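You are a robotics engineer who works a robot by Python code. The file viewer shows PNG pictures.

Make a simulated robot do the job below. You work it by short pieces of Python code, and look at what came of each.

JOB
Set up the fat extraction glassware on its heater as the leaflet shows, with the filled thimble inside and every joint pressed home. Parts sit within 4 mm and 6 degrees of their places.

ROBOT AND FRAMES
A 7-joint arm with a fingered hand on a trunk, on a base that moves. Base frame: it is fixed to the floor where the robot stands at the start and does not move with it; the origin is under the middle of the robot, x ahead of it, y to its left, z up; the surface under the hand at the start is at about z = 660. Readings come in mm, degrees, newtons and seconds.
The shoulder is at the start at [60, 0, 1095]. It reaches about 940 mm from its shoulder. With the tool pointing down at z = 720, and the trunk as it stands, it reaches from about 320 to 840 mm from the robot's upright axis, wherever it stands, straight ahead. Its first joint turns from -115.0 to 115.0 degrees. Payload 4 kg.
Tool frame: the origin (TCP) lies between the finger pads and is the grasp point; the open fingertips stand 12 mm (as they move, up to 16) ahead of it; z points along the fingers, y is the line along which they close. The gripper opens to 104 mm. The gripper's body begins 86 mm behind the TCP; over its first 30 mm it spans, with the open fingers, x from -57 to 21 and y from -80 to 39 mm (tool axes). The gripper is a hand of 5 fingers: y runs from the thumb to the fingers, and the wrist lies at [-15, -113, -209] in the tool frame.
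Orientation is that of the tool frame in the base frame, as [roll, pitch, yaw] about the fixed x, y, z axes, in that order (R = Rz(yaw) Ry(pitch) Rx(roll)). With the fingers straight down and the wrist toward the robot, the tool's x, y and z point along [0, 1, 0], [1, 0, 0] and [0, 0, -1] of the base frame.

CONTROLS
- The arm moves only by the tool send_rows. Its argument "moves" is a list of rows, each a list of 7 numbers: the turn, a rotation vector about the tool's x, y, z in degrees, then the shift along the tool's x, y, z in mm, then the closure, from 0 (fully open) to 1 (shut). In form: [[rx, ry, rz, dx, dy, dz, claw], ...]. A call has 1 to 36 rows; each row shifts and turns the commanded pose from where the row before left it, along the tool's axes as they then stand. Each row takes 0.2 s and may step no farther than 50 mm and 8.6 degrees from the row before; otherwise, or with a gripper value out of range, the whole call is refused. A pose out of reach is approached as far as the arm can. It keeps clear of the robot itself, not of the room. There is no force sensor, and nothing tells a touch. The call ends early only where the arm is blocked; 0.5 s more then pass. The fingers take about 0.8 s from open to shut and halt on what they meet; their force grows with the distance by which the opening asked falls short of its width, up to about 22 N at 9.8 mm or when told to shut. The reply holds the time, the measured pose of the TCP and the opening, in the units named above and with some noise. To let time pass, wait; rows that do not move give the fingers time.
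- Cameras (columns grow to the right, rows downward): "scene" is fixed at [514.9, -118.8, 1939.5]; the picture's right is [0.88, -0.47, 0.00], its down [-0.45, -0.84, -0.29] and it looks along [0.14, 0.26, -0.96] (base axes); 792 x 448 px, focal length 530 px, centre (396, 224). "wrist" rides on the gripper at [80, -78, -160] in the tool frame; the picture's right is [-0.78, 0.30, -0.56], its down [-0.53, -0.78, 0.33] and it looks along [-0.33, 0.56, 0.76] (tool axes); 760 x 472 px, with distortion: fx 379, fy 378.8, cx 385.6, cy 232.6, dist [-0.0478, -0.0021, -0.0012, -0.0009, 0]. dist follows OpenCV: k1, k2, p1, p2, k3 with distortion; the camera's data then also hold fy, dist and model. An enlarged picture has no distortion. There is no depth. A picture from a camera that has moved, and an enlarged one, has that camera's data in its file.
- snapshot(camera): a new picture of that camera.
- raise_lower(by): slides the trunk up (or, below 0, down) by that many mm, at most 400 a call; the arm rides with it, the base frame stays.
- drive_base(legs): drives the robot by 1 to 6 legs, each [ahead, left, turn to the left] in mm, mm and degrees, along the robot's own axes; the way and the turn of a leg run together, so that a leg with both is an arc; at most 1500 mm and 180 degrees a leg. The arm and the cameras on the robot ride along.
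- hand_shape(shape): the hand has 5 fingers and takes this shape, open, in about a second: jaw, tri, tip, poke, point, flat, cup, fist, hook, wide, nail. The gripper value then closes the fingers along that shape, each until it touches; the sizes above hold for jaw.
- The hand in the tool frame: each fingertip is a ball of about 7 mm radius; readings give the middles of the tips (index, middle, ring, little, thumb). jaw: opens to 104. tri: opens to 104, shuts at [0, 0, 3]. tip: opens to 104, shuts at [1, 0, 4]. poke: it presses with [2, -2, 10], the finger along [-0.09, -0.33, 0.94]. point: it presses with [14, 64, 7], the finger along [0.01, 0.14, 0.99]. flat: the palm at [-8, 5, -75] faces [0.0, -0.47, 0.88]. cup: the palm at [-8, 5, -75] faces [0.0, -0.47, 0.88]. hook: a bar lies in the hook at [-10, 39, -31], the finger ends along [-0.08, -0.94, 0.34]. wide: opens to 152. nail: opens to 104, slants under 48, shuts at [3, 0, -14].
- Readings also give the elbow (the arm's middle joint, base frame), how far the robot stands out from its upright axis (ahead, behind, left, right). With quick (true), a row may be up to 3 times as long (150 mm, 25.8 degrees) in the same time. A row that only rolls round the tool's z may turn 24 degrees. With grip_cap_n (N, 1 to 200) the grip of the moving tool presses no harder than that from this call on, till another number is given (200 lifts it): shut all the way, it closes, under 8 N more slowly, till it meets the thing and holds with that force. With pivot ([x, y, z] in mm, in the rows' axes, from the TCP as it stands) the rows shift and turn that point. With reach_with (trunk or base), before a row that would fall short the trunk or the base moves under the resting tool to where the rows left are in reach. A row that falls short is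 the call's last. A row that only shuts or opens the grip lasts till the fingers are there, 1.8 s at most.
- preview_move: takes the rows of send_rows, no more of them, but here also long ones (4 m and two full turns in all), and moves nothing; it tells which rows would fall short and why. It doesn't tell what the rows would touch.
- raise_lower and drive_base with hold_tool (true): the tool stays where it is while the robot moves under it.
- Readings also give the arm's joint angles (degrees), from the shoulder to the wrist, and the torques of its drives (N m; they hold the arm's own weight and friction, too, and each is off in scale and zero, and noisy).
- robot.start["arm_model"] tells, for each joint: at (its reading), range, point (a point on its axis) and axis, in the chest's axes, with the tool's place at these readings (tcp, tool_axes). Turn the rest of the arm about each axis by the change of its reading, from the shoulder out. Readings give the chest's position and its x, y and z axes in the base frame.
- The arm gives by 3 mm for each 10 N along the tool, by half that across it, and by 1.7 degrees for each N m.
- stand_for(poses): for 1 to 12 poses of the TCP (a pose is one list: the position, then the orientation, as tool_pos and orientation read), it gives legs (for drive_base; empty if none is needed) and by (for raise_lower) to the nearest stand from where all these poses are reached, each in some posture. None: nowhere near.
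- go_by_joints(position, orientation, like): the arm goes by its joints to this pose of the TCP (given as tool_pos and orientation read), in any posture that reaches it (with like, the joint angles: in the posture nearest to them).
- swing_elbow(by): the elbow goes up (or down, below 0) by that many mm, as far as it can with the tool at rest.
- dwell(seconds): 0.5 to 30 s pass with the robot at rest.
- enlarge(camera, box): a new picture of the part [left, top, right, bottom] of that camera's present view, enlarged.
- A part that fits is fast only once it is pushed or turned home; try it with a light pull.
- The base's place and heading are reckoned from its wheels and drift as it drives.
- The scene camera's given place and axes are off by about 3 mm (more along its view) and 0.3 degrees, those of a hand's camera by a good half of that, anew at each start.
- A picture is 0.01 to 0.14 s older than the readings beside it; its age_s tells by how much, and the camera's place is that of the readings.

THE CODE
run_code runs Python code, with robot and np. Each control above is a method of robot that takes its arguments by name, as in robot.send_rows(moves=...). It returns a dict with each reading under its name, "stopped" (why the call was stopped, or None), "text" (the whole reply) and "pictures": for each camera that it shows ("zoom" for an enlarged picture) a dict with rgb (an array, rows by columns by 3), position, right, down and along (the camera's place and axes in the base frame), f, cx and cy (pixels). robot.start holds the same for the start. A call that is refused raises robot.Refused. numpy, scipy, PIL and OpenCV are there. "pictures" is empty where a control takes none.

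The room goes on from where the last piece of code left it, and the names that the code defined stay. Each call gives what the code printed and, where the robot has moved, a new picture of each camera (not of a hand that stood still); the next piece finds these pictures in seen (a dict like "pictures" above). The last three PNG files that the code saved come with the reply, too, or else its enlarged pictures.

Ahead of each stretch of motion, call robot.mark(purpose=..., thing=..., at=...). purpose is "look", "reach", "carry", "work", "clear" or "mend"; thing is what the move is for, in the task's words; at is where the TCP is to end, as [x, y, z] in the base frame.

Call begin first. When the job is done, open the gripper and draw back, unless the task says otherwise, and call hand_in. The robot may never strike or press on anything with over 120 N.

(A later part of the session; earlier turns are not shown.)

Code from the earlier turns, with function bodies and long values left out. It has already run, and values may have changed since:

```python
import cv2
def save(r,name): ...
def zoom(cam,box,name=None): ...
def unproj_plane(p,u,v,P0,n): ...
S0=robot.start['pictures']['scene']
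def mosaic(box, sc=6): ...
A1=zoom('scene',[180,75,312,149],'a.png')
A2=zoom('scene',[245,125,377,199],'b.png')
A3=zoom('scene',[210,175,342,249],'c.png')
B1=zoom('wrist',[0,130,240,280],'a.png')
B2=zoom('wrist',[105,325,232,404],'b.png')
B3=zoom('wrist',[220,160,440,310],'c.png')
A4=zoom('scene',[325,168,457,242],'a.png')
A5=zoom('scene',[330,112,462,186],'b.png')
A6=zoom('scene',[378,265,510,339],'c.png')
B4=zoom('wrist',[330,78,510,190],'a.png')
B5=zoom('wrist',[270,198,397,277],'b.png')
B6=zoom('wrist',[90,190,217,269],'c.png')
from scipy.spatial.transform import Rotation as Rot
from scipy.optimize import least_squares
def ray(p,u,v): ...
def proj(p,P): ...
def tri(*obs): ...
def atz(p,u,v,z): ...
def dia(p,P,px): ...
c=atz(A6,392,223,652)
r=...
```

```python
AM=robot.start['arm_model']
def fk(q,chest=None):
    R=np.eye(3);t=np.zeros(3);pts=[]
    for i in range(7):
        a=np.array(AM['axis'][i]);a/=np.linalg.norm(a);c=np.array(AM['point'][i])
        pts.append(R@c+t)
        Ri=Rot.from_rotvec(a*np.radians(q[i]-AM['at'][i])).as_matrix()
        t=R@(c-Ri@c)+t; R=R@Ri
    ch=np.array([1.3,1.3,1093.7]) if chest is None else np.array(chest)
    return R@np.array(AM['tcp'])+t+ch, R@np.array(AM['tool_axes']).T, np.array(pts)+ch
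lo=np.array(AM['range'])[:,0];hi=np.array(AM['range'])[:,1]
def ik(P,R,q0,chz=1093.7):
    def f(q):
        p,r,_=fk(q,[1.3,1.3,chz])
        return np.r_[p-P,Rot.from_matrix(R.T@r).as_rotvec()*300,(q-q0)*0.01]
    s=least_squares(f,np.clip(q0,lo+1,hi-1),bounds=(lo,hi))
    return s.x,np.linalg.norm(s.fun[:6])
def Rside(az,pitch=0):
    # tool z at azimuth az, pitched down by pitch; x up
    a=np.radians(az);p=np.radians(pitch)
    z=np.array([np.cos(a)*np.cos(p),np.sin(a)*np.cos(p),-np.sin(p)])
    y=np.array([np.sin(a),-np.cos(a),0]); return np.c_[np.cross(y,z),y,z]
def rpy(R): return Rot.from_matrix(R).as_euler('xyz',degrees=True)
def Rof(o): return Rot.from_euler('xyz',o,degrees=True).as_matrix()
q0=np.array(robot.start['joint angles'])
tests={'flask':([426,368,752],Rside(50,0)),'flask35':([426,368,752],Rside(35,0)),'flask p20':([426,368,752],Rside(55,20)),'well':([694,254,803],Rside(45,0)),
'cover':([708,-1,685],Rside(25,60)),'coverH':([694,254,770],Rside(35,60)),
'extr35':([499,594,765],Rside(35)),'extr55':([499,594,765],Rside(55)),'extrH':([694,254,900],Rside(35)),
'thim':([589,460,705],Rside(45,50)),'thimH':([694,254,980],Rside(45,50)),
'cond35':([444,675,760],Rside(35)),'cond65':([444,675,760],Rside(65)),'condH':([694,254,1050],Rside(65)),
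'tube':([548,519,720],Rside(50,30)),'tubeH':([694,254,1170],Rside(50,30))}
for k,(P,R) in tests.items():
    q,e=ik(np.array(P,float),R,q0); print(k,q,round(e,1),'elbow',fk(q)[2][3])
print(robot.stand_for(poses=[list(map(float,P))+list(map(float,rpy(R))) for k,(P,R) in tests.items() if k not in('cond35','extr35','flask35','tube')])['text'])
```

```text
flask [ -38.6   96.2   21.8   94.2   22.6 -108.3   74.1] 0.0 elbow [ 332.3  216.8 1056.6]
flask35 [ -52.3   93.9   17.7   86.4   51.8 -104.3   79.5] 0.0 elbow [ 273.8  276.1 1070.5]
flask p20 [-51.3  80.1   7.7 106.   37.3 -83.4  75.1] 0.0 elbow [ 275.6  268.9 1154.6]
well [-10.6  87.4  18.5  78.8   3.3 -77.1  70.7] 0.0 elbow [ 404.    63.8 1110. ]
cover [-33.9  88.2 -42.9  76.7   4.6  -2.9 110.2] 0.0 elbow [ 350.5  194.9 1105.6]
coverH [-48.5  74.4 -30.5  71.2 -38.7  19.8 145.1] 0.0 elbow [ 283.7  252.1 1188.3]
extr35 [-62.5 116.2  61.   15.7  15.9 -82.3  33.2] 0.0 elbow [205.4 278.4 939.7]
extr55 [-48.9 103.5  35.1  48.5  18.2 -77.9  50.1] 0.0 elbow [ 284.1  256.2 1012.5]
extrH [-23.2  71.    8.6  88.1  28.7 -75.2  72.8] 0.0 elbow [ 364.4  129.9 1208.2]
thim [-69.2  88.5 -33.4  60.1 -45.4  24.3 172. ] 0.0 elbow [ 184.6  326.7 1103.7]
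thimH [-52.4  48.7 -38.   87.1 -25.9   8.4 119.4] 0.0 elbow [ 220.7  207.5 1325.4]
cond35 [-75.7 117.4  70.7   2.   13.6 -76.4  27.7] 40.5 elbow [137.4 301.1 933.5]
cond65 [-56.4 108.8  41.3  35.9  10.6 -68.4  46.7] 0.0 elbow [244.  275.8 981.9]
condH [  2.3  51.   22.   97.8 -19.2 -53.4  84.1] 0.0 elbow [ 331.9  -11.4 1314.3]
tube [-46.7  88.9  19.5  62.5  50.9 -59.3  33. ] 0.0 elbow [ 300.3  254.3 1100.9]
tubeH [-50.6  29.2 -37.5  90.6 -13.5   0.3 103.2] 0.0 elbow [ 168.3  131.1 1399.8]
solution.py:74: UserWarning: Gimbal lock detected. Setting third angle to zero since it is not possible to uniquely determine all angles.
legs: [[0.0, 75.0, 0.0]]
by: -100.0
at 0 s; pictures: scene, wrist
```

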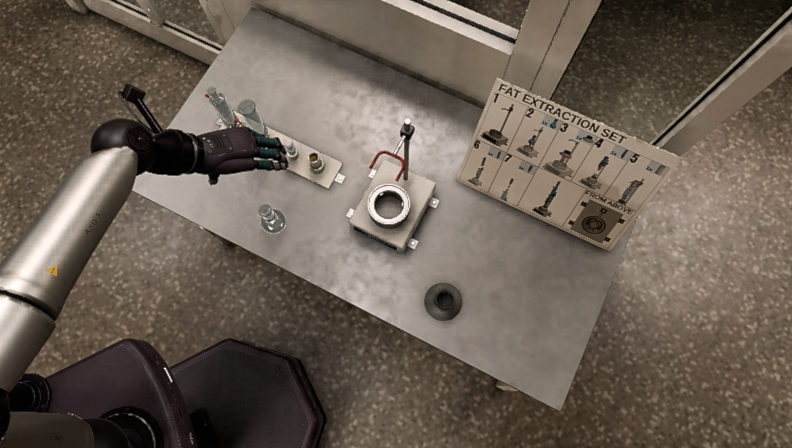

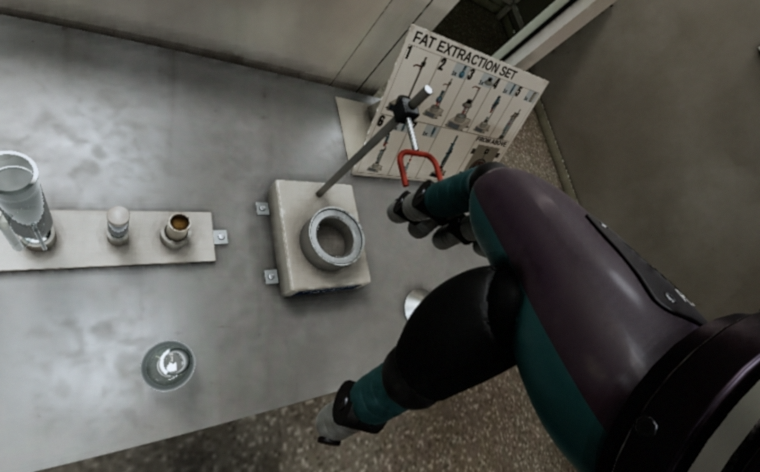

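```python
tests={'flask':([426,368,750],Rside(55,25)),'preflask':([392,320,790],Rside(55,25)),'well':([694,254,803],Rside(45,25)),
'cover':([708,-1,685],Rside(35,55)),'coverH':([694,254,770],Rside(45,55)),
'extr45':([499,594,765],Rside(45)),'extr55':([499,594,765],Rside(55)),'extrH':([694,254,900],Rside(50)),'extrpre':([620,200,935],Rside(50)),
'thim':([589,460,705],Rside(60,75)),'thimH':([694,254,980],Rside(50,75)),
'cond55':([444,675,760],Rside(55)),'cond65':([444,675,760],Rside(65)),'condH':([694,254,1050],Rside(65)),
'tube':([548,519,720],Rside(55,30)),'tubeH':([694,254,1200],Rside(50,30))}
for chz in (1093.7,990,940):
  print(chz)
  for k,(P,R) in tests.items():
    q,e=ik(np.array(P,float),R,q0,chz); print('  ',k,q,round(e,1),'elbow',fk(q,[1.3,1.3,chz])[2][3])
def longrows(p,R,wps,claw=0):
    rows=[]
    for P,Q in wps:
        P=np.array(P,float)
        rows.append([*map(float,Rot.from_matrix(R.T@Q).as_rotvec(degrees=True)),*map(float,R.T@(P-p)),claw]); p,R=P,Q
    return rows
pc=np.array(robot.start['tool_pos']);Rc=Rof(robot.start['orientation'])
r=robot.preview_move(moves=longrows(pc,Rc,[tests['preflask'],tests['flask'],tests['well'],tests['cover'],tests['coverH'],tests['extr55'],tests['cond65']]));print(r['text'])
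```

```text
1093.7
   flask [-54.3  77.1   5.  107.2  40.7 -76.6  73.3] 0.0 elbow [ 259.2  276.7 1172.7]
   preflask [-57.5  71.3   2.8 121.   41.8 -81.   80.8] 0.0 elbow [ 238.5  279.  1206.7]
   well [-26.4  71.7  -1.4  87.2  24.9 -50.2  66.3] 0.0 elbow [ 358.   147.1 1204.1]
   cover [-21.2  81.8 -27.   80.4  15.3 -20.5  77.4] 0.0 elbow [ 383.2  124.9 1144.1]
   coverH [-54.5  78.7 -43.3  78.1  -0.6  -0.6 112.7] 0.0 elbow [ 259.4  279.2 1163. ]
   extr45 [-53.3 108.5  43.6  37.3  21.4 -82.1  42.4] 0.0 elbow [259.  265.9 983.5]
   extr55 [-48.9 103.5  35.1  48.5  18.2 -77.9  50.1] 0.0 elbow [ 284.1  256.2 1012.5]
   extrH [ -9.6  71.4  15.8  90.8   1.8 -72.   74.4] 0.0 elbow [ 387.3   55.  1205.6]
   extrpre [ -5.1  62.1  14.6 111.   -1.  -82.   77.2] 0.0 elbow [ 368.2   26.8 1258. ]
   thim [-49.7  82.6  -1.2  49.9 -55.8  40.6 126.4] 0.0 elbow [ 285.   264.2 1139.5]
   thimH [-26.1  47.6   4.5  68.4 -47.4  46.4 101.8] 0.0 elbow [ 292.1  113.1 1330.3]
   cond55 [-63.8 114.7  53.5  20.4  11.8 -70.6  37.9] 0.0 elbow [200.8 285.1 947.9]
   cond65 [-56.4 108.8  41.3  35.9  10.6 -68.4  46.7] 0.0 elbow [244.  275.8 981.9]
   condH [  2.3  51.   22.   97.8 -19.2 -53.4  84.1] 0.0 elbow [ 331.9  -11.4 1314.3]
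   tube [-47.3  87.2  14.8  65.5  47.1 -54.7  37.8] 0.0 elbow [ 297.5  256.4 1111.8]
   tubeH [-47.   25.8 -32.2  88.  -25.7   5.1 112.1] 0.0 elbow [ 164.   110.6 1409.2]
990
   flask [-58.4  58.4   1.2 118.7  44.8 -68.8  71.3] 0.0 elbow [ 216.2  253.3 1174.3]
   preflask [-60.   50.2   0.7 131.6  44.9 -71.9  75.2] 0.0 elbow [ 194.8  232.1 1214.7]
   well [-31.7  56.7  -8.4  95.1  27.4 -41.4  67.6] 0.0 elbow [ 309.   153.  1182.9]
   cover [-23.4  67.  -29.8  89.9   5.  -15.5  83. ] 0.0 elbow [ 355.8  127.6 1127.3]
   coverH [-53.1  62.7 -39.8  83.5 -16.5   5.3 116.5] 0.0 elbow [ 247.   247.9 1151.5]
   extr45 [-52.4  89.2  31.8  56.8  37.1 -84.8  44.8] 0.0 elbow [273.7 277.1 995.7]
   extr55 [-50.3  84.8  25.7  65.5  31.8 -78.3  52.6] 0.0 elbow [ 282.9  267.9 1022.4]
   extrH [-13.6  54.8  10.8  98.5   7.6 -64.   77.7] 0.0 elbow [ 338.    66.9 1192.3]
   extrpre [-10.1  43.    9.6 117.4   4.4 -70.5  81.9] 0.0 elbow [ 294.9   41.2 1246.6]
   thim [-48.4  69.1   1.5  58.3 -54.3  44.6 121.3] 0.0 elbow [ 277.5  243.9 1115.3]
   thimH [-23.8  41.6   9.2  61.1 -43.3  57.5  91.8] 0.0 elbow [ 272.8   93.1 1252.1]
   cond55 [-58.1  94.4  37.7  46.7  29.  -78.3  39.7] 0.0 elbow [244.8 296.  964. ]
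   cond65 [-55.1  89.6  30.6  56.   24.6 -71.9  48.3] 0.0 elbow [260.7 286.6 993.2]
   condH [  0.9  37.   20.2  98.1 -18.4 -42.2  91.6] 0.0 elbow [ 270.7   -3.9 1269.9]
   tube [-94.   96.7 -67.6  77.4  21.5   1.  141.6] 0.0 elbow [ 36.1 346.5 949.7]
   tubeH [-20.4  19.2   4.   75.8 -38.1  23.8 111.3] 0.0 elbow [ 167.7   39.2 1320.9]
940
   flask [-59.   48.9   0.6 122.5  46.8 -64.5  67.2] 0.0 elbow [ 195.9  225.4 1170.8]
   preflask [-58.9  39.    1.8 134.9  47.1 -66.7  68.6] 0.0 elbow [ 173.7  187.8 1212.7]
   well [-34.9  50.1 -12.8  97.2  28.6 -35.9  67.4] 0.0 elbow [ 280.1  153.  1165.3]
   cover [-24.3  60.  -31.   92.7  -0.7 -11.8  86. ] 0.0 elbow [ 336.5  124.2 1115.4]
   coverH [-50.3  54.5 -35.1  84.2 -28.8  10.2 121.7] 0.0 elbow [ 241.9  218.7 1144. ]
   extr45 [-53.1  81.1  28.3  62.6  42.9 -83.8  44.7] 0.0 elbow [267.7 276.3 994.9]
   extr55 [-51.6  76.8  22.5  70.9  36.9 -76.5  52.7] 0.0 elbow [ 272.1  266.4 1020.9]
   extrH [-15.5  47.3   8.5 100.4   9.6 -58.6  78.6] 0.0 elbow [ 308.1   68.  1177.8]
   extrpre [-12.1  34.2   7.4 118.6   5.8 -63.1  83.1] 0.0 elbow [ 252.6   40.4 1229.8]
   thim [-47.4  63.7   3.5  60.  -53.3  47.6 117.8] 0.0 elbow [ 272.5  230.3 1096. ]
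   thimH [-23.2  40.2  11.   55.2 -41.8  63.6  87. ] 0.0 elbow [ 267.9   88.4 1207.6]
   cond55 [-58.1  86.2  33.7  53.4  35.2 -78.3  39.7] 0.0 elbow [245. 296. 964.]
   cond65 [-55.8  81.5  27.2  62.1  30.1 -71.   48.4] 0.0 elbow [255.  285.8 992.5]
   condH [  0.9  31.5  20.1  96.5 -19.7 -35.8  95.6] 0.0 elbow [ 242.8   -3.5 1238.8]
   tube [-94.   88.5 -66.   81.   18.6   0.6 136.7] 0.0 elbow [ 35.7 348.7 950.1]
   tubeH [-16.6  19.2   9.5  67.7 -33.2  31.4 103.8] 0.0 elbow [ 170.3   32.2 1270.9]
would fall short: row 6 (row 6: the arm would meet the robot's body; short by 185.0 mm and 26.0 degrees; another posture of the arm reaches the last pose; with reach_with the robot looks for a place from which the rows are in reach)
fingertips at the last pose, as now bent (base frame): [[499.0, 653.0, 767.0], [500.0, 653.0, 750.0], [498.0, 649.0, 733.0], [489.0, 633.0, 718.0], [392.0, 701.0, 761.0]]
at 0 s; pictures: scene, wrist
```

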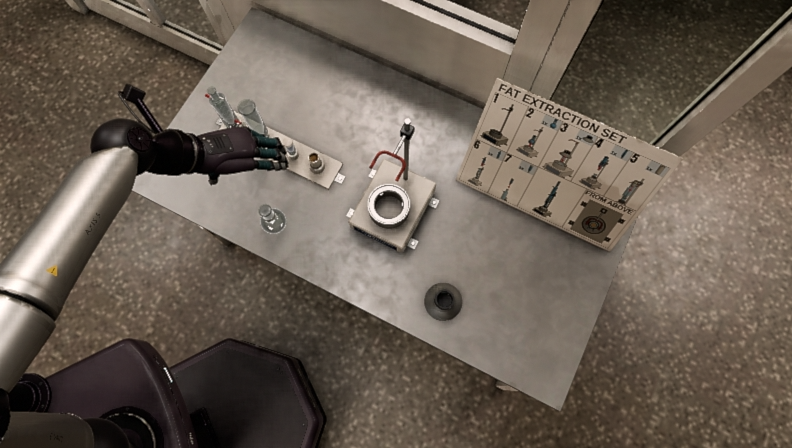

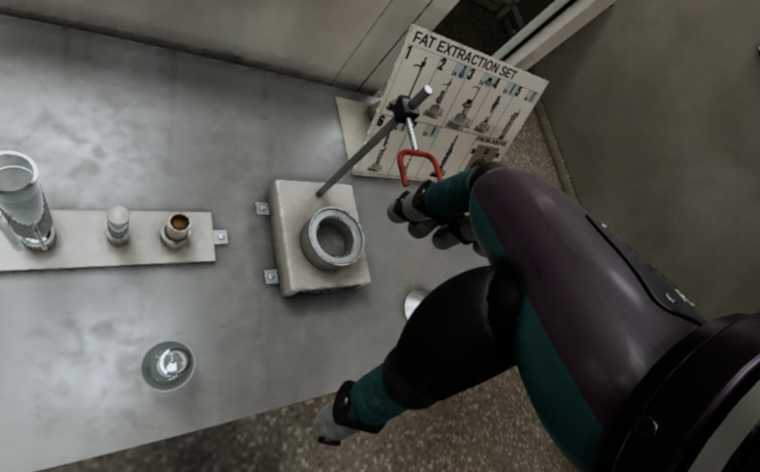

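```python
FE={'well':([693.7,254.5,738.3],50.5),'rod':([767.2,306.1,1006.1],6.0),'thim':([588.8,459.8,713.4],13.4),'tube':([548.2,519,735.3],12.4),
'extr':([498.8,594.2,829.7],21.5),'flask':([426.6,367.6,766.9],16.1),'boltR':([627.5,403.6,653.6],4.6),'boltBL':([710.1,373.7,654.4],4.6),'boltFL':([610.1,303.8,655.8],4.6),
'cond':([443.5,676,830],12),'cover':([707.8,-2,652],46.6)}
def zoomat(cam,P,rad,name=None,base=None):
    if base is None: base=robot.snapshot(camera=cam)['pictures'][cam]
    P=np.array(P,float); d=np.dot(P-base['position'],base['along'])
    if d<20: return None
    H,W=base['rgb'].shape[:2]
    q=P-base['position']
    if abs(q@base['right']/d)>1.25 or abs(q@base['down']/d)>0.8: return None
    u,v=proj(base,P)[0]
    if not(0<u<W and 0<v<H): return None
    h=min(max(2*rad/d*base['f'],H/6),H); w=h*W/H
    l=np.clip(u-w/2,0,W-w);t=np.clip(v-h/2,0,H-h)
    return zoom(cam,[l,t,l+w,t+h],name)
VIEWS=[]
def survey(cam='wrist',keys=None):
    base=robot.snapshot(camera=cam)['pictures'][cam]; out={'cam':cam,'base':base}
    for k,(P,r) in FE.items():
        if keys and k not in keys: continue
        p=zoomat(cam,P,r*1.4+8,base=base)
        if p is not None: out[k]=p
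    VIEWS.append(out); return out
v=survey();print(v.keys())
robot.mark(purpose='reach',thing='flask',at=[426,368,750])
r=robot.raise_lower(by=-130);print(r['text'])
r=robot.hand_shape(shape='tri');print(r['text'])
v=survey();print(v.keys())
```

```text
dict_keys(['cam', 'base', 'well', 'rod', 'thim', 'tube', 'extr', 'flask', 'boltR', 'boltBL', 'boltFL', 'cover'])
t: 2.1
tool_pos: [451.7, 321.8, 969.8]
orientation: [-179.9, 0.1, 90.1]
gripper_width: 103.3
shape: jaw
fingertips: [[6.3, 57.9, 3.2], [-11.6, 59.3, 3.5], [-27.7, 58.6, 0.8], [-42.3, 57.1, -18.9], [0.2, -58.5, 1.6]]
joint angles: [-30.0, 14.9, 21.1, 96.5, -43.2, 51.5, 71.6]
joint torques: [0.42, -10.43, 0.4, -7.41, -0.64, -0.46, -0.04]
elbow: [139.5, 47.9, 1302.6]
trunk travel left (down, up): [-545.0, 445.0]
robot x, y, heading: [0.7, -3.2, 0.3]
stands out: [528.0, 276.0, 361.0, 276.0]
chest position: [1.3, 1.2, 963.7]
chest axes: [[1.0, 0.0, -0.0009], [0.0, 1.0, -0.0014], [0.0009, 0.0014, 1.0]]
t: 3.0
tool_pos: [451.6, 321.9, 969.3]
orientation: [-179.9, 0.1, 90.1]
gripper_width: 102.0
shape: tri
fingertips: [[7.4, 57.8, 3.0], [-9.4, 58.9, 4.1], [-24.9, -9.0, -51.9], [-36.5, -7.5, -55.6], [0.2, -58.5, 1.6]]
joint angles: [-30.0, 15.0, 21.1, 96.6, -43.3, 51.5, 71.8]
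joint torques: [0.4, -10.82, 0.46, -7.61, -0.55, -0.34, -0.09]
elbow: [139.5, 47.9, 1302.6]
trunk travel left (down, up): [-545.0, 445.0]
robot x, y, heading: [0.7, -3.2, 0.3]
stands out: [528.0, 276.0, 361.0, 276.0]
chest position: [1.3, 1.2, 963.9]
chest axes: [[1.0, 0.0, -0.0009], [0.0, 1.0, -0.0015], [0.0009, 0.0015, 1.0]]
dict_keys(['cam', 'base', 'well', 'rod', 'thim', 'tube', 'flask', 'boltR', 'boltBL', 'boltFL', 'cover'])
at 3 s; pictures: scene, wrist, 053_zoom.png, 054_zoom.png, 055_zoom.png
```

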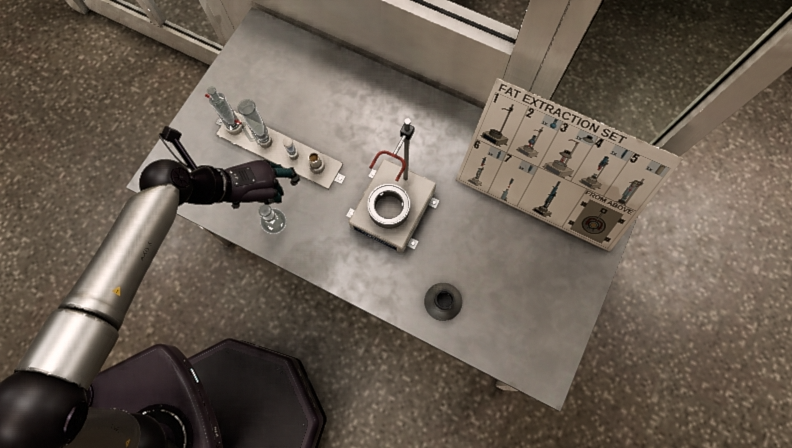

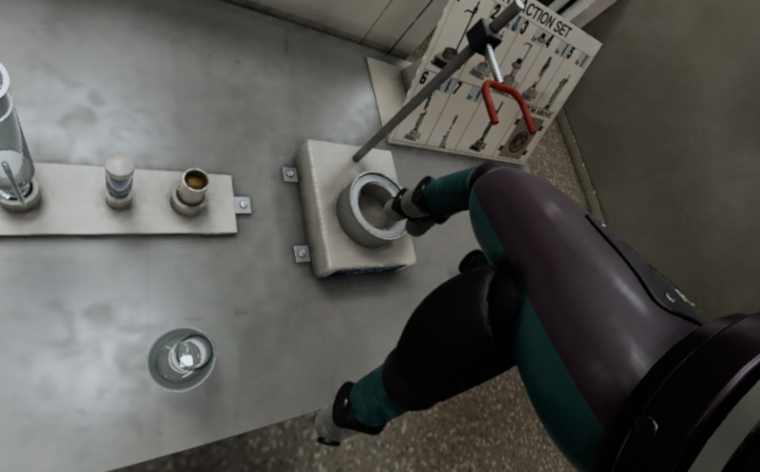

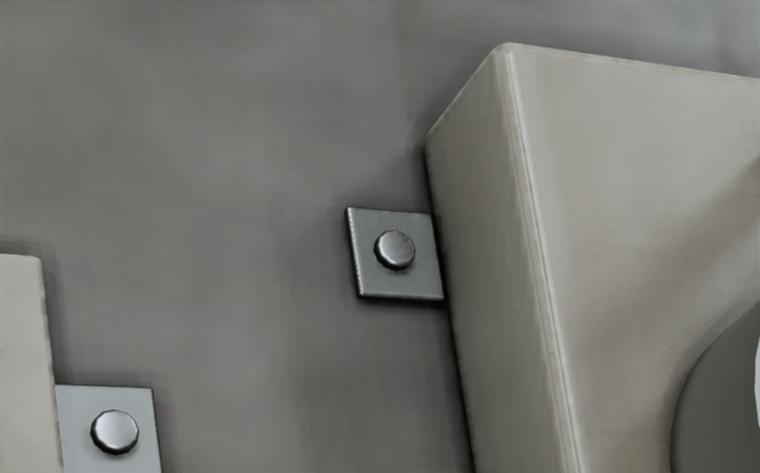

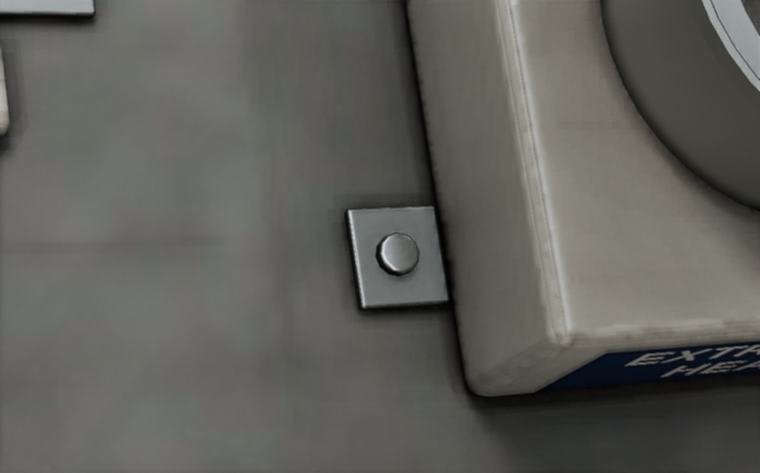

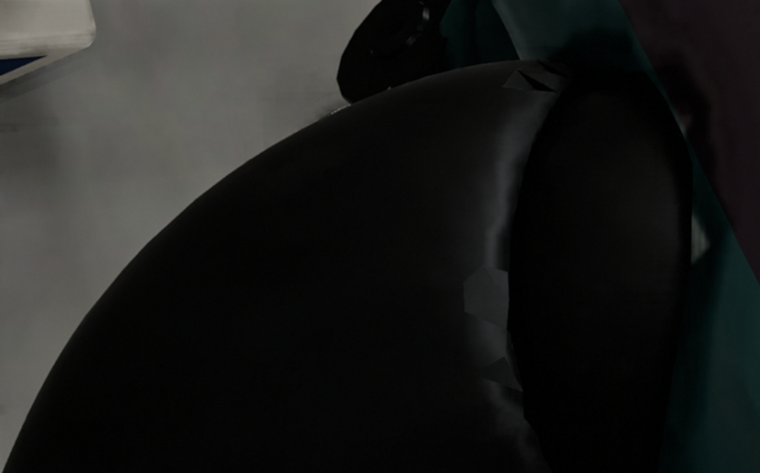

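```python
vs=survey('scene')
A7=zoom('scene',[180,80,312,154],'a.png')
B7=zoom('wrist',[0,55,250,225],'b.png')
B8=zoom('wrist',[385,0,600,150],'c.png')
```

```text
at 3 s; pictures: a.png, b.png, c.png
```

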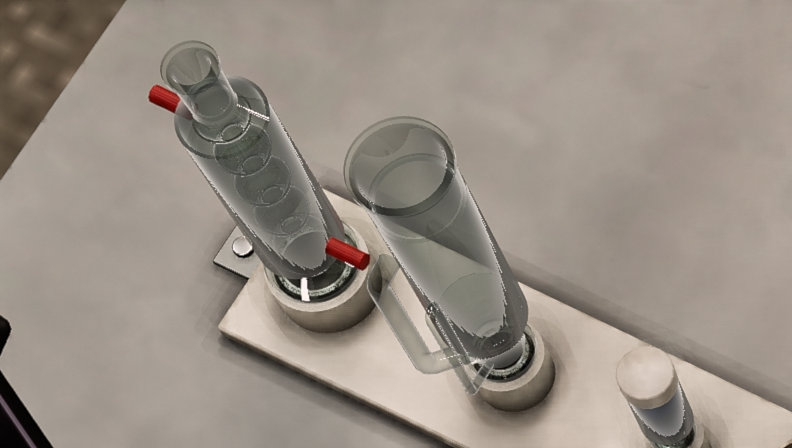

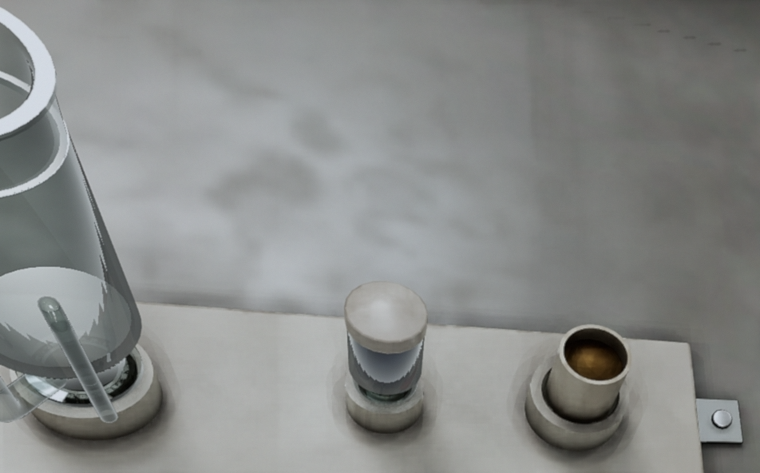

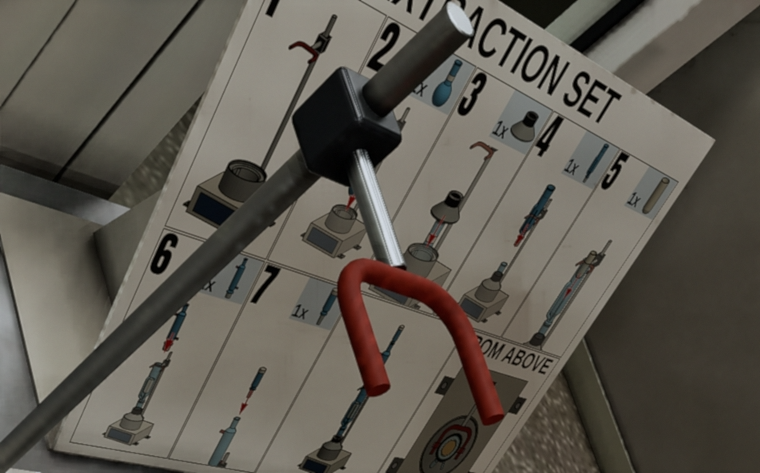

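```python
pc=np.array([451.5,321.8,969.6]);Rc=Rof([-179.9,0.1,90.1]);cc=0.0
LOG=[]
def plan(wps,v=38,w=7.5,blend=2.0,start=None):
    # wps: list of (P,R,claw[,v]); returns absolute poses per row
    p0,R0,c0=start if start else (pc,Rc,cc)
    X=[np.r_[p0,0,0,0,c0]];T=[0];Rp=R0
    for wp in wps:
        P,R,c=wp[:3]; vv=wp[3] if len(wp)>3 else v
        R=Rp if R is None else R; c=X[-1][6] if c is None else c
        x=np.r_[np.array(P,float),Rot.from_matrix(R0.T@R).as_rotvec(degrees=True),c]
        T.append(T[-1]+max(np.linalg.norm(x[:3]-X[-1][:3])/vv,np.linalg.norm(x[3:6]-X[-1][3:6])/w,abs(c-X[-1][6])/0.25,1e-3));X.append(x);Rp=R
    X=np.array(X);n=max(1,int(np.ceil(T[-1]+blend-1e-6)));out=[]
    for i in range(1,n+1):
        t=i*(T[-1]+blend)/n; ts=t-np.linspace(0,blend,21)
        x=np.array([np.interp(ts,T,X[:,j]).mean() for j in range(7)])
        out.append((x[:3],R0@Rot.from_rotvec(x[3:6],degrees=True).as_matrix(),float(np.clip(x[6],0,1))))
    return out
def torows(poses):
    p,R=pc,Rc;rows=[]
    for P,Q,c in poses:
        rows.append([*map(float,Rot.from_matrix(R.T@Q).as_rotvec(degrees=True)),*map(float,R.T@(P-p)),c]);p,R=P,Q
    return rows
def report(r):
    global last
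    last=r;pm=np.array(r['tool_pos']);Rm=Rof(r['orientation'])
    print('t',r['t'],'stopped',r['stopped'],'pos',pm,'err',pm-pc,'rot err',np.round(Rot.from_matrix(Rm@Rc.T).as_rotvec(degrees=True),2).tolist(),'w',r['gripper_width'],'q',r['joint angles'],'tau',r['joint torques'])
    LOG.append((pc.copy(),Rc.copy(),r))
def go(wps,dry=False,kw={},**k):
    global pc,Rc,cc
    poses=plan(wps,**k);rows=torows(poses)
    pv=robot.preview_move(moves=rows[:36])['text']
    if dry or 'would fall short: row' in pv: print(len(rows),pv); return None
    for i in range(0,len(rows),36):
        r=robot.send_rows(moves=rows[i:i+36],**kw)
        pc,Rc,cc=poses[min(i+36,len(rows))-1]
        report(r)
        if r['stopped']: print(r['text']);break
    return r
def grip(c,**kw):
    global cc
    r=robot.send_rows(moves=[[0,0,0,0,0,0,float(c)]],**kw);cc=c;report(r);print(r['fingertips']);return r
def cw(wd): return 1-wd/104
Rf=Rside(55,25)
from scipy.spatial.transform import Slerp
def slerp(Ra,Rb,t): return Ra@Rot.from_rotvec(t*Rot.from_matrix(Ra.T@Rb).as_rotvec()).as_matrix()
Fk=np.array([426.5,368,750])
pre=Fk-Rf[:,2]*55+[0,0,12]
print(pre)
go([(pre,Rf,cw(65))],dry=True)
full=plan([(pre,Rf,cw(65))]);print(len(full))
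r=go([(pc+(pre-pc)*0.6,slerp(Rc,Rf,0.6),cw(80))])
v=survey();print(v.keys())
save(v['base']['rgb'],'a.png')
```

```text
[397.9 327.2 785.2]
12 would fall short: row 10, 11, 12 (row 10: joint 5, 7 at its end (1 is at the shoulder); short by 3.0 mm and 1.0 degrees; another posture of the arm reaches the last pose; with reach_with the robot looks for a place from which the rows are in reach)
fingertips at the last pose, as now bent (base frame): [[449.0, 298.0, 792.0], [446.0, 292.0, 776.0], [359.0, 284.0, 785.0], [353.0, 277.0, 776.0], [351.0, 362.0, 785.0]]
12
t 8.5 stopped None pos [418.7 324.6 860.5] err [-0.6 -0.4  1.5] rot err [0.2, -0.05, 0.08] w 80.2 q [14.0, 77.3, 91.7, 128.6, -134.0, 92.4, 149.5] tau [0.92, -12.84, 5.97, -1.6, -0.95, 0.08, -0.1]
dict_keys(['cam', 'base', 'well', 'thim', 'tube', 'extr', 'flask', 'boltR', 'boltBL', 'boltFL', 'cover'])
at 9 s; pictures: scene, wrist, a.png
```

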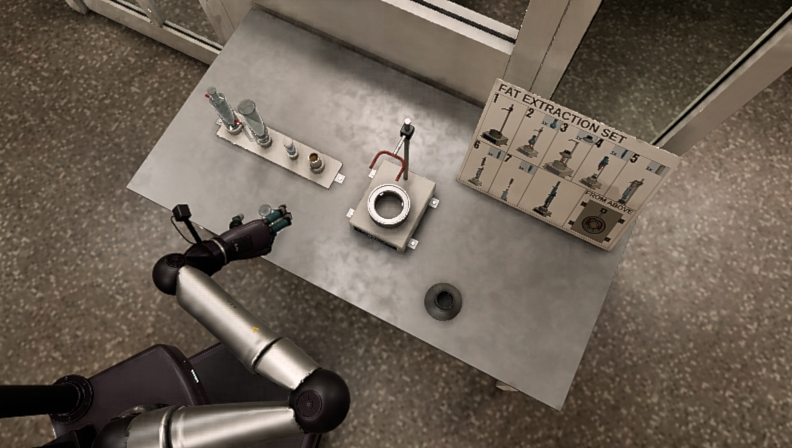

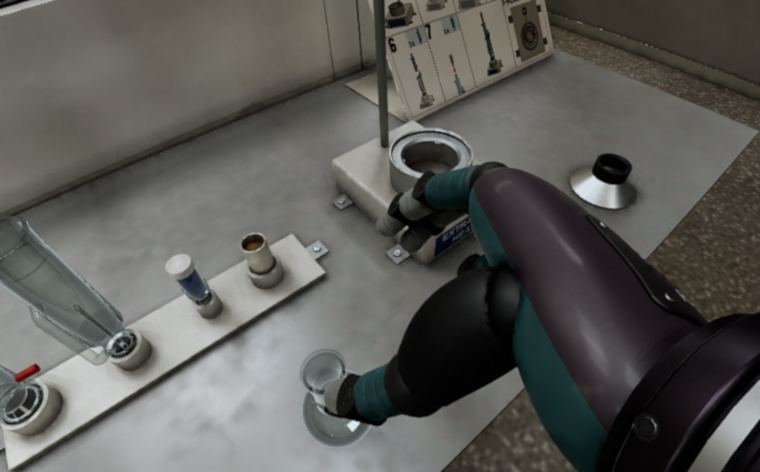

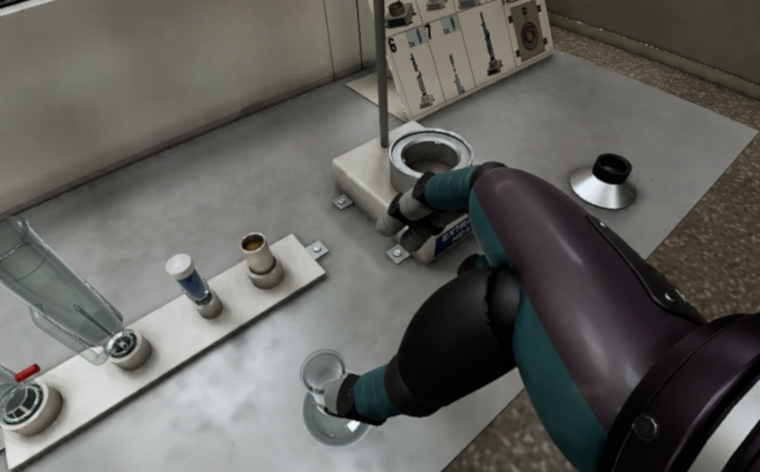

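```python
print(last['text'])
def swivel(pts):
    S,E,W=pts[1],pts[3],pts[5]; n=(W-S)/np.linalg.norm(W-S); e=(E-S)-n*((E-S)@n)
    up=np.array([0,0,1.])-n*n[2]; up/=np.linalg.norm(up); rt=np.cross(n,up)
    return np.degrees(np.arctan2(e@rt,e@up))
def iks(P,R,sw,seed,chz=963.7):
    def f(q):
        p,r,pts=fk(q,[1.3,1.3,chz])
        return np.r_[p-P,Rot.from_matrix(R.T@r).as_rotvec()*300,(swivel(pts)-sw)*3]
    s=least_squares(f,seed,method='lm'); q=(s.x+180)%360-180
    return q,np.linalg.norm(s.fun)
def flip(q):
    q=q.copy();q[4]+=180;q[5]*=-1;q[6]+=180;return (q+180)%360-180
def marg(q): return min((q-lo).min(),(hi-q).min())
qn=np.array(last['joint angles']);p,r,pts=fk(qn,last['chest position']);print(p,swivel(pts))
for k,(P,R) in tests.items():
    s=k+': ';q=np.array([-50,60,0,100,40,-60,70.])
    for sw in (0,20,40,60,80,100):
        q,e=iks(np.array(P,float),R,sw,q)
        a=q if q[5]<0 else flip(q);b=flip(a)
        s+=f' | {sw}: j6 {abs(q[5]):.0f} neg {marg(a):.0f} pos {marg(b):.0f}'+('!' if e>1 else '')
    print(s)
```

```text
t: 8.5
tool_pos: [418.7, 324.6, 860.5]
orientation: [173.7, -39.1, 72.9]
gripper_width: 80.2
shape: tri
fingertips: [[9.5, 47.2, 3.2], [-8.8, 46.8, 4.4], [-25.0, -7.4, -56.0], [-35.8, -8.3, -62.3], [-0.1, -48.1, 3.4]]
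joint angles: [14.0, 77.3, 91.7, 128.6, -134.0, 92.4, 149.5]
joint torques: [0.92, -12.84, 5.97, -1.6, -0.95, 0.08, -0.1]
elbow: [389.7, -81.8, 1046.8]
joints allow a turn about the tool's z of: [40.0, -50.0]
trunk travel left (down, up): [-545.0, 445.0]
robot x, y, heading: [0.7, -3.2, 0.3]
stands out: [479.0, 276.0, 357.0, 276.0]
chest position: [1.6, 0.9, 966.0]
chest axes: [[1.0, 0.0, -0.0015], [0.0, 1.0, -0.0009], [0.0015, 0.0009, 1.0]]
[419.2 323.2 861.6] 79.24548865421315
flask:  | 0: j6 66 neg 31 pos 30 | 20: j6 78 neg 31 pos 24 | 40: j6 88 neg 27 pos 16 | 60: j6 96 neg 19 pos 5 | 80: j6 101 neg 14 pos -7 | 100: j6 101 neg 14 pos -12
preflask:  | 0: j6 69 neg 18 pos 18 | 20: j6 81 neg 18 pos 18 | 40: j6 93 neg 18 pos 18 | 60: j6 102 neg 13 pos 8 | 80: j6 108 neg 7 pos -4 | 100: j6 109 neg 6 pos -14
well:  | 0: j6 42 neg 56 pos 13 | 20: j6 49 neg 56 pos 13 | 40: j6 56 neg 56 pos 9 | 60: j6 62 neg 53 pos -0 | 80: j6 66 neg 49 pos -2 | 100: j6 69 neg 46 pos -9
cover:  | 0: j6 22 neg 61 pos 15 | 20: j6 33 neg 61 pos -7 | 40: j6 43 neg 61 pos 7 | 60: j6 53 neg 61 pos 21 | 80: j6 62 neg 53 pos 19 | 100: j6 69 neg 46 pos 10
coverH:  | 0: j6 26 neg 68 pos 11 | 20: j6 39 neg 68 pos 12 | 40: j6 52 neg 63 pos 18 | 60: j6 64 neg 51 pos 25 | 80: j6 74 neg 41 pos 29 | 100: j6 83 neg 32 pos 16
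extr45:  | 0: j6 72 neg 43 pos 43 | 20: j6 80 neg 35 pos 34 | 40: j6 87 neg 28 pos 18 | 60: j6 91 neg 24 pos 0 | 80: j6 92 neg 23 pos -15 | 100: j6 91 neg 24 pos 3
extr55:  | 0: j6 68 neg 47 pos 36 | 20: j6 76 neg 39 pos 23 | 40: j6 81 neg 34 pos 8 | 60: j6 85 neg 30 pos -7 | 80: j6 85 neg 30 pos -9 | 100: j6 82 neg 33 pos 5
extrH:  | 0: j6 60 neg 52 pos -6 | 20: j6 62 neg 52 pos -10 | 40: j6 63 neg 52 pos -15 | 60: j6 63 neg 52 pos -11 | 80: j6 61 neg 52 pos -7 | 100: j6 58 neg 51 pos -7
extrpre:  | 0: j6 66 neg 34 pos -10 | 20: j6 68 neg 34 pos -13 | 40: j6 68 neg 34 pos -16 | 60: j6 67 neg 34 pos -12 | 80: j6 66 neg 34 pos -10 | 100: j6 64 neg 34 pos -7
thim:  | 0: j6 45 neg 35 pos 54 | 20: j6 54 neg 56 pos 47 | 40: j6 64 neg 51 pos 46 | 60: j6 73 neg 42 pos 42 | 80: j6 82 neg 33 pos 33 | 100: j6 90 neg 25 pos 23
thimH:  | 0: j6 59 neg 19 pos 56 | 20: j6 65 neg 40 pos 50 | 40: j6 74 neg 41 pos 41 | 60: j6 84 neg 31 pos 31 | 80: j6 93 neg 22 pos 22 | 100: j6 102 neg 13 pos 13
cond55:  | 0: j6 66 neg 39 pos 39 | 20: j6 73 neg 42 pos 31 | 40: j6 79 neg 36 pos 15 | 60: j6 82 neg 33 pos -2 | 80: j6 83 neg 32 pos -13 | 100: j6 81 neg 34 pos 4
cond65:  | 0: j6 62 neg 42 pos 33 | 20: j6 69 neg 46 pos 19 | 40: j6 73 neg 42 pos 5 | 60: j6 76 neg 39 pos -10 | 80: j6 76 neg 39 pos -7 | 100: j6 73 neg 42 pos 6
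condH:  | 0: j6 42 neg 51 pos 5 | 20: j6 37 neg 55 pos 1 | 40: j6 33 neg 55 pos -7 | 60: j6 32 neg 55 pos -15 | 80: j6 34 neg 55 pos -5 | 100: j6 38 neg 44 pos 2
tube:  | 0: j6 45 neg 56 pos 31 | 20: j6 55 neg 60 pos 22 | 40: j6 65 neg 50 pos 11 | 60: j6 72 neg 43 pos 0 | 80: j6 77 neg 38 pos -4 | 100: j6 80 neg 35 pos -11
tubeH:  | 0: j6 27 neg 14 pos 37 | 20: j6 35 neg 41 pos 41 | 40: j6 46 neg 51 pos 46 | 60: j6 58 neg 57 pos 46 | 80: j6 69 neg 42 pos 42 | 100: j6 79 neg 28 pos 28
at 9 s; pictures: none, as the robot has not moved
```

```python
HP=np.array([[6,55,10],[-11,55,10],[0,-55,10],[-58,0,-86],[-58,-80,-110],[21,39,-86],[-58,39,-86],[80,-78,-160],[-40,30,-15],[0,0,0]],float)
for tgt in (pre,pre+[-10,-14,40]):
  for sw in (15,35,55):
    qt,e=iks(tgt,Rf,sw,np.array([-50,60,0,100,40,-60,70.]));print(tgt,sw,qt)
    for t in np.linspace(0,1,9):
        p,R,pts=fk(qn+(qt-qn)*t,[1.3,1.3,965]);H=p+HP@R.T
        d=np.hypot(H[:,0]-426,H[:,1]-368)
        print('   ',p,'minz',H[:,2].min().round(),'flask dist',np.min(np.hypot(np.maximum(d-16,0),np.maximum(H[:,2]-767,0))).round(),'max b',(H[:,:2]@[.819,.574]).max().round())
```

```text
[397.9 327.2 785.2] 15 [-41.7  47.8  19.  131.7  42.7 -77.8  61.9]
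    [418.9 323.6 860.6] minz 848.0 flask dist 92.0 max b 569.0
    [283.3 346.7 757.7] minz 730.0 flask dist 77.0 max b 479.0
    [152.1 334.2 718. ] minz 673.0 flask dist 173.0 max b 393.0
    [ 63.1 335.7 724.5] minz 670.0 flask dist 252.0 max b 352.0
    [ 35.8 369.5 737.9] minz 681.0 flask dist 255.0 max b 357.0
    [ 75.4 415.4 733.7] minz 678.0 flask dist 227.0 max b 376.0
    [171.8 436.2 721.1] minz 670.0 flask dist 163.0 max b 428.0
    [294.5 406.4 730.9] minz 692.0 flask dist 73.0 max b 515.0
    [397.9 327.2 786.5] minz 757.0 flask dist 39.0 max b 543.0
[397.9 327.2 785.2] 35 [-21.6  56.8  39.7 131.7  36.  -89.4  47.7]
    [418.9 323.6 860.6] minz 848.0 flask dist 92.0 max b 569.0
    [289.3 353.8 772.6] minz 744.0 flask dist 70.0 max b 488.0
    [160.  357.5 749.6] minz 704.0 flask dist 165.0 max b 411.0
    [ 74.6 372.7 776. ] minz 723.0 flask dist 241.0 max b 365.0
    [ 55.5 412.8 811.1] minz 753.0 flask dist 264.0 max b 372.0
    [103.  457.5 821.6] minz 753.0 flask dist 227.0 max b 403.0
    [198.2 470.5 803.2] minz 739.0 flask dist 147.0 max b 478.0
    [309.1 425.7 780.4] minz 735.0 flask dist 72.0 max b 541.0
    [397.9 327.2 786.5] minz 757.0 flask dist 39.0 max b 543.0
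[397.9 327.2 785.2] 55 [ -7.7  70.2  54.2 131.7  26.6 -99.   32.1]
    [418.9 323.6 860.6] minz 848.0 flask dist 92.0 max b 569.0
    [292.2 360.  782.4] minz 754.0 flask dist 68.0 max b 495.0
    [164.5 374.1 773.7] minz 729.0 flask dist 165.0 max b 423.0
    [ 84.  394.9 818.3] minz 770.0 flask dist 237.0 max b 379.0
    [ 74.6 432.7 872.7] minz 800.0 flask dist 264.0 max b 387.0
    [131.4 471.3 895.7] minz 811.0 flask dist 229.0 max b 435.0
    [227.5 479.  873. ] minz 792.0 flask dist 151.0 max b 513.0
    [327.1 430.6 823.5] minz 765.0 flask dist 71.0 max b 561.0
    [397.9 327.2 786.5] minz 757.0 flask dist 39.0 max b 543.0
[387.9 313.2 825.2] 15 [-38.2  38.9  23.5 136.8  45.5 -75.4  58.4]
    [418.9 323.6 860.6] minz 848.0 flask dist 92.0 max b 569.0
    [284.3 343.1 762.8] minz 736.0 flask dist 76.0 max b 478.0
    [155.  327.  725.4] minz 681.0 flask dist 173.0 max b 391.0
    [ 65.9 325.1 733.9] minz 680.0 flask dist 251.0 max b 343.0
    [ 36.3 356.9 751.9] minz 696.0 flask dist 271.0 max b 346.0
    [ 73.  403.1 756.1] minz 701.0 flask dist 244.0 max b 364.0
    [167.  426.  753.6] minz 703.0 flask dist 166.0 max b 420.0
    [287.5 397.  770.7] minz 732.0 flask dist 76.0 max b 505.0
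    [387.9 313.2 826.5] minz 797.0 flask dist 78.0 max b 527.0
[387.9 313.2 825.2] 35 [-16.4  49.8  46.7 136.8  40.1 -88.1  44.7]
    [418.9 323.6 860.6] minz 848.0 flask dist 92.0 max b 569.0
    [289.4 350.9 778.7] minz 751.0 flask dist 70.0 max b 487.0
    [160.4 352.  759.7] minz 715.0 flask dist 168.0 max b 408.0
    [ 73.6 364.6 789.9] minz 738.0 flask dist 244.0 max b 355.0
    [ 52.1 402.4 831.1] minz 774.0 flask dist 269.0 max b 360.0
    [ 97.2 446.2 849.8] minz 781.0 flask dist 237.0 max b 394.0
    [191.2 459.6 839.5] minz 775.0 flask dist 162.0 max b 467.0
    [301.1 414.7 821.3] minz 775.0 flask dist 79.0 max b 529.0
    [387.9 313.2 826.5] minz 797.0 flask dist 78.0 max b 527.0
[387.9 313.2 825.2] 55 [ -3.5  64.9  61.2 136.8  31.7 -99.   29.6]
    [418.9 323.6 860.6] minz 848.0 flask dist 92.0 max b 569.0
    [290.1 357.9 787.9] minz 760.0 flask dist 70.0 max b 493.0
    [160.6 369.5 784.3] minz 741.0 flask dist 170.0 max b 417.0
    [ 78.1 387.4 834.5] minz 787.0 flask dist 243.0 max b 371.0
    [ 67.  422.4 895.6] minz 823.0 flask dist 276.0 max b 376.0
    [122.8 459.3 926. ] minz 841.0 flask dist 248.0 max b 422.0
    [218.8 466.6 909.6] minz 828.0 flask dist 174.0 max b 500.0
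    [318.4 418.  863.6] minz 805.0 flask dist 91.0 max b 547.0
    [387.9 313.2 826.5] minz 797.0 flask dist 78.0 max b 527.0
at 9 s; pictures: none, as the robot has not moved
```

```python
tgt=pre+[-10,-14,40]
qt,e=iks(tgt,Rf,50,np.array([-50,60,0,100,40,-60,70.]))
robot.mark(purpose='reach',thing='flask',at=[426,368,750])
r=robot.go_by_joints(position=list(map(float,tgt)),orientation=list(map(float,rpy(Rf))),like=list(map(float,qt)))
pc,Rc=tgt.copy(),Rf.copy();report(r);print(r['text'])
v=survey();print(v.keys())
save(v['flask']['rgb'],'a.png')
```

```text
t 14.0 stopped None pos [388.8 311.9 825.3] err [ 0.9 -1.3  0.1] rot err [0.07, 0.1, -0.23] w 80.2 q [-6.6, 59.6, 57.7, 137.0, 34.9, -95.9, 34.6] tau [-0.08, -12.19, 3.73, -1.24, -0.66, -1.18, -0.09]
t: 14.0
tool_pos: [388.8, 311.9, 825.3]
orientation: [-179.7, -65.0, 54.5]
gripper_width: 80.2
shape: tri
fingertips: [[9.5, 47.2, 3.2], [-8.8, 46.8, 4.4], [-25.0, -7.4, -56.0], [-35.8, -8.3, -62.3], [-0.1, -48.1, 3.4]]
joint angles: [-6.6, 59.6, 57.7, 137.0, 34.9, -95.9, 34.6]
joint torques: [-0.08, -12.19, 3.73, -1.24, -0.66, -1.18, -0.09]
elbow: [361.1, 34.6, 1141.6]
trunk travel left (down, up): [-545.0, 445.0]
robot x, y, heading: [0.7, -3.2, 0.3]
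stands out: [445.0, 276.0, 357.0, 276.0]
chest position: [1.3, 1.0, 964.9]
chest axes: [[1.0, 0.0, -0.0013], [0.0, 1.0, -0.0012], [0.0013, 0.0012, 1.0]]
dict_keys(['cam', 'base', 'well', 'thim', 'tube', 'extr', 'flask', 'boltR', 'boltBL', 'boltFL', 'cover'])
at 14 s; pictures: scene, wrist, a.png
```

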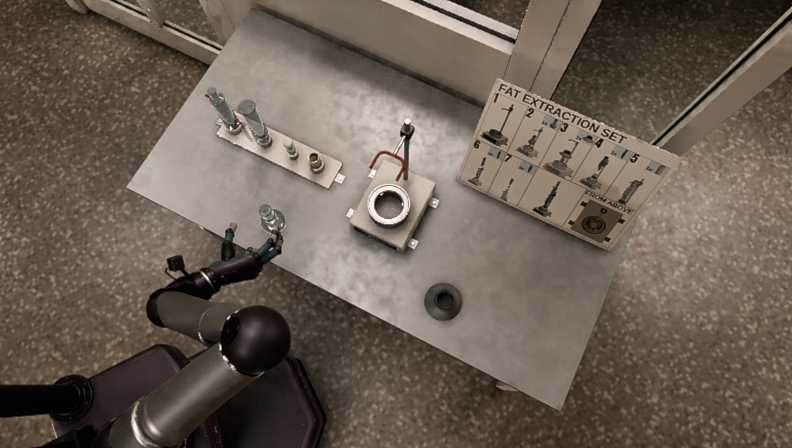

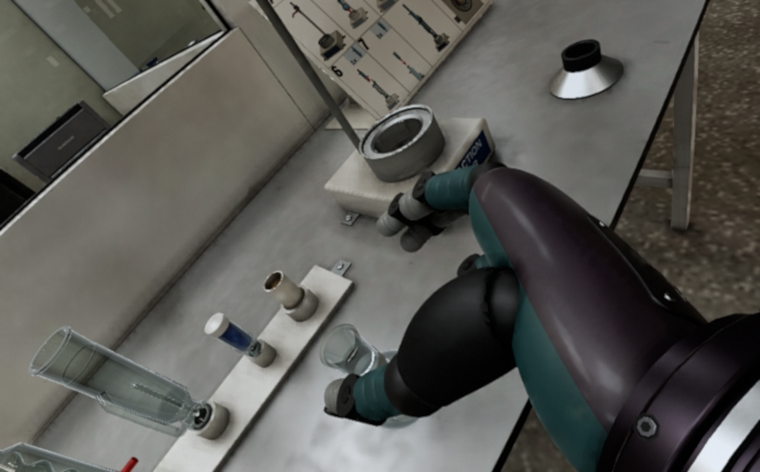

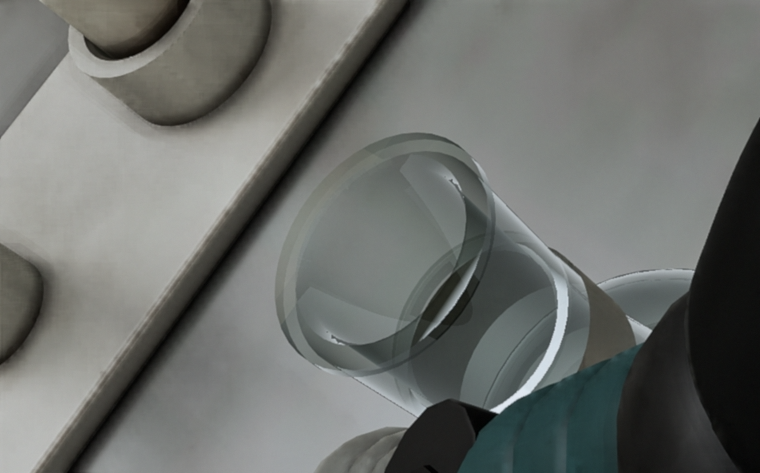

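```python
from scipy.ndimage import map_coordinates,gaussian_filter
def circ(C,r,n=(0,0,1),N=90):
    n=np.array(n,float);n/=np.linalg.norm(n);a=np.cross(n,[0,1,0.]) if abs(n[1])<.9 else np.cross(n,[1,0,0.]);a/=np.linalg.norm(a);b=np.cross(n,a)
    t=np.linspace(0,2*np.pi,N,endpoint=False);return np.array(C)+r*(np.outer(np.cos(t),a)+np.outer(np.sin(t),b))
def grads(p,s=1.2):
    g=np.sqrt(p['rgb'].astype(float).mean(2)+10)*16
    return gaussian_filter(g,s,order=(0,1)),gaussian_filter(g,s,order=(1,0))
def fitcirc(p,C,r,n=(0,0,1),search=30,scales=(0.96,0.98,1,1.02,1.04),win=3,step=2):
    uv=proj(p,circ(C,r,n));c=uv.mean(0);tg=np.roll(uv,-1,0)-np.roll(uv,1,0);nr=np.c_[tg[:,1],-tg[:,0]];nr/=np.linalg.norm(nr,axis=1)[:,None]
    gx,gy=grads(p,1.5);best=(-1,)
    d=np.arange(-search,search+1,step);DX,DY=np.meshgrid(d,d)
    for s in scales:
        q=c+(uv-c)*s;X=q[:,0][:,None,None]+DX;Y=q[:,1][:,None,None]+DY
        G=np.abs(map_coordinates(gx,[Y,X],order=1)*nr[:,0,None,None]+map_coordinates(gy,[Y,X],order=1)*nr[:,1,None,None])
        sc=np.sqrt(np.minimum(G,8)).mean(0);i=np.unravel_index(sc.argmax(),sc.shape)
        if sc[i]>best[0]: best=(sc[i],q+[DX[i],DY[i]])
    q=best[1];gx,gy=grads(p,1.0);ts=np.linspace(-win,win,8*win+1)
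    X=q[:,0,None]+nr[:,0,None]*ts;Y=q[:,1,None]+nr[:,1,None]*ts
    G=np.abs(map_coordinates(gx,[Y,X],order=1)*nr[:,0,None]+map_coordinates(gy,[Y,X],order=1)*nr[:,1,None])
    j=G.argmax(1);ok=(j>0)&(j<len(ts)-1)&(G.max(1)>1.0)
    return np.c_[X[np.arange(len(j)),j],Y[np.arange(len(j)),j]][ok]
def tile(p,pts=None,curves=(),size=300,pad=1.35,cen=None,half=None):
    ref=pts if pts is not None and len(pts)>5 else curves[0]
    c=(ref.min(0)+ref.max(0))/2 if cen is None else np.array(cen);h=max((ref.max(0)-ref.min(0)).max()/2*pad,25) if half is None else half;s=size/(2*h)
    M=np.array([[s,0,size/2-s*c[0]],[0,s,size/2-s*c[1]]]);im=cv2.warpAffine(p['rgb'],M,(size,size),flags=cv2.INTER_CUBIC).copy()
    for cu in curves:
        for u in (cu-c)*s+size/2: cv2.circle(im,(int(u[0]*16),int(u[1]*16)),10,(255,255,0),-1,cv2.LINE_AA,4)
    if pts is not None:
        for u in (pts-c)*s+size/2: cv2.circle(im,(int(u[0]*16),int(u[1]*16)),14,(255,0,0),-1,cv2.LINE_AA,4)
    return im
def sheet(ims,cols,name):
    s=ims[0].shape;ims=ims+[np.zeros(s,np.uint8)]*(-len(ims)%cols)
    save(np.vstack([np.hstack(ims[i:i+cols]) for i in range(0,len(ims),cols)]),name)
OBS={}
keys=['well','rod','thim','tube','extr','flask','boltR','boltBL','boltFL','cover']
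ims=[]
for i,v in enumerate(VIEWS):
    for k in keys:
        if k in v:
            C,r=FE[k];e=fitcirc(v[k],C,r);OBS[i,k]=e
            im=tile(v[k],e,[proj(v[k],circ(C,r,N=30))],size=240)
        else: im=np.zeros((240,240,3),np.uint8)
        cv2.putText(im,f'{i} {k}',(3,15),0,0.5,(0,255,0),1);ims.append(im)
sheet([im for j,im in enumerate(ims) if j%10<5],5,'a.png');sheet([im for j,im in enumerate(ims) if j%10>=5],5,'b.png')
```

```text
at 14 s; pictures: a.png, b.png
```

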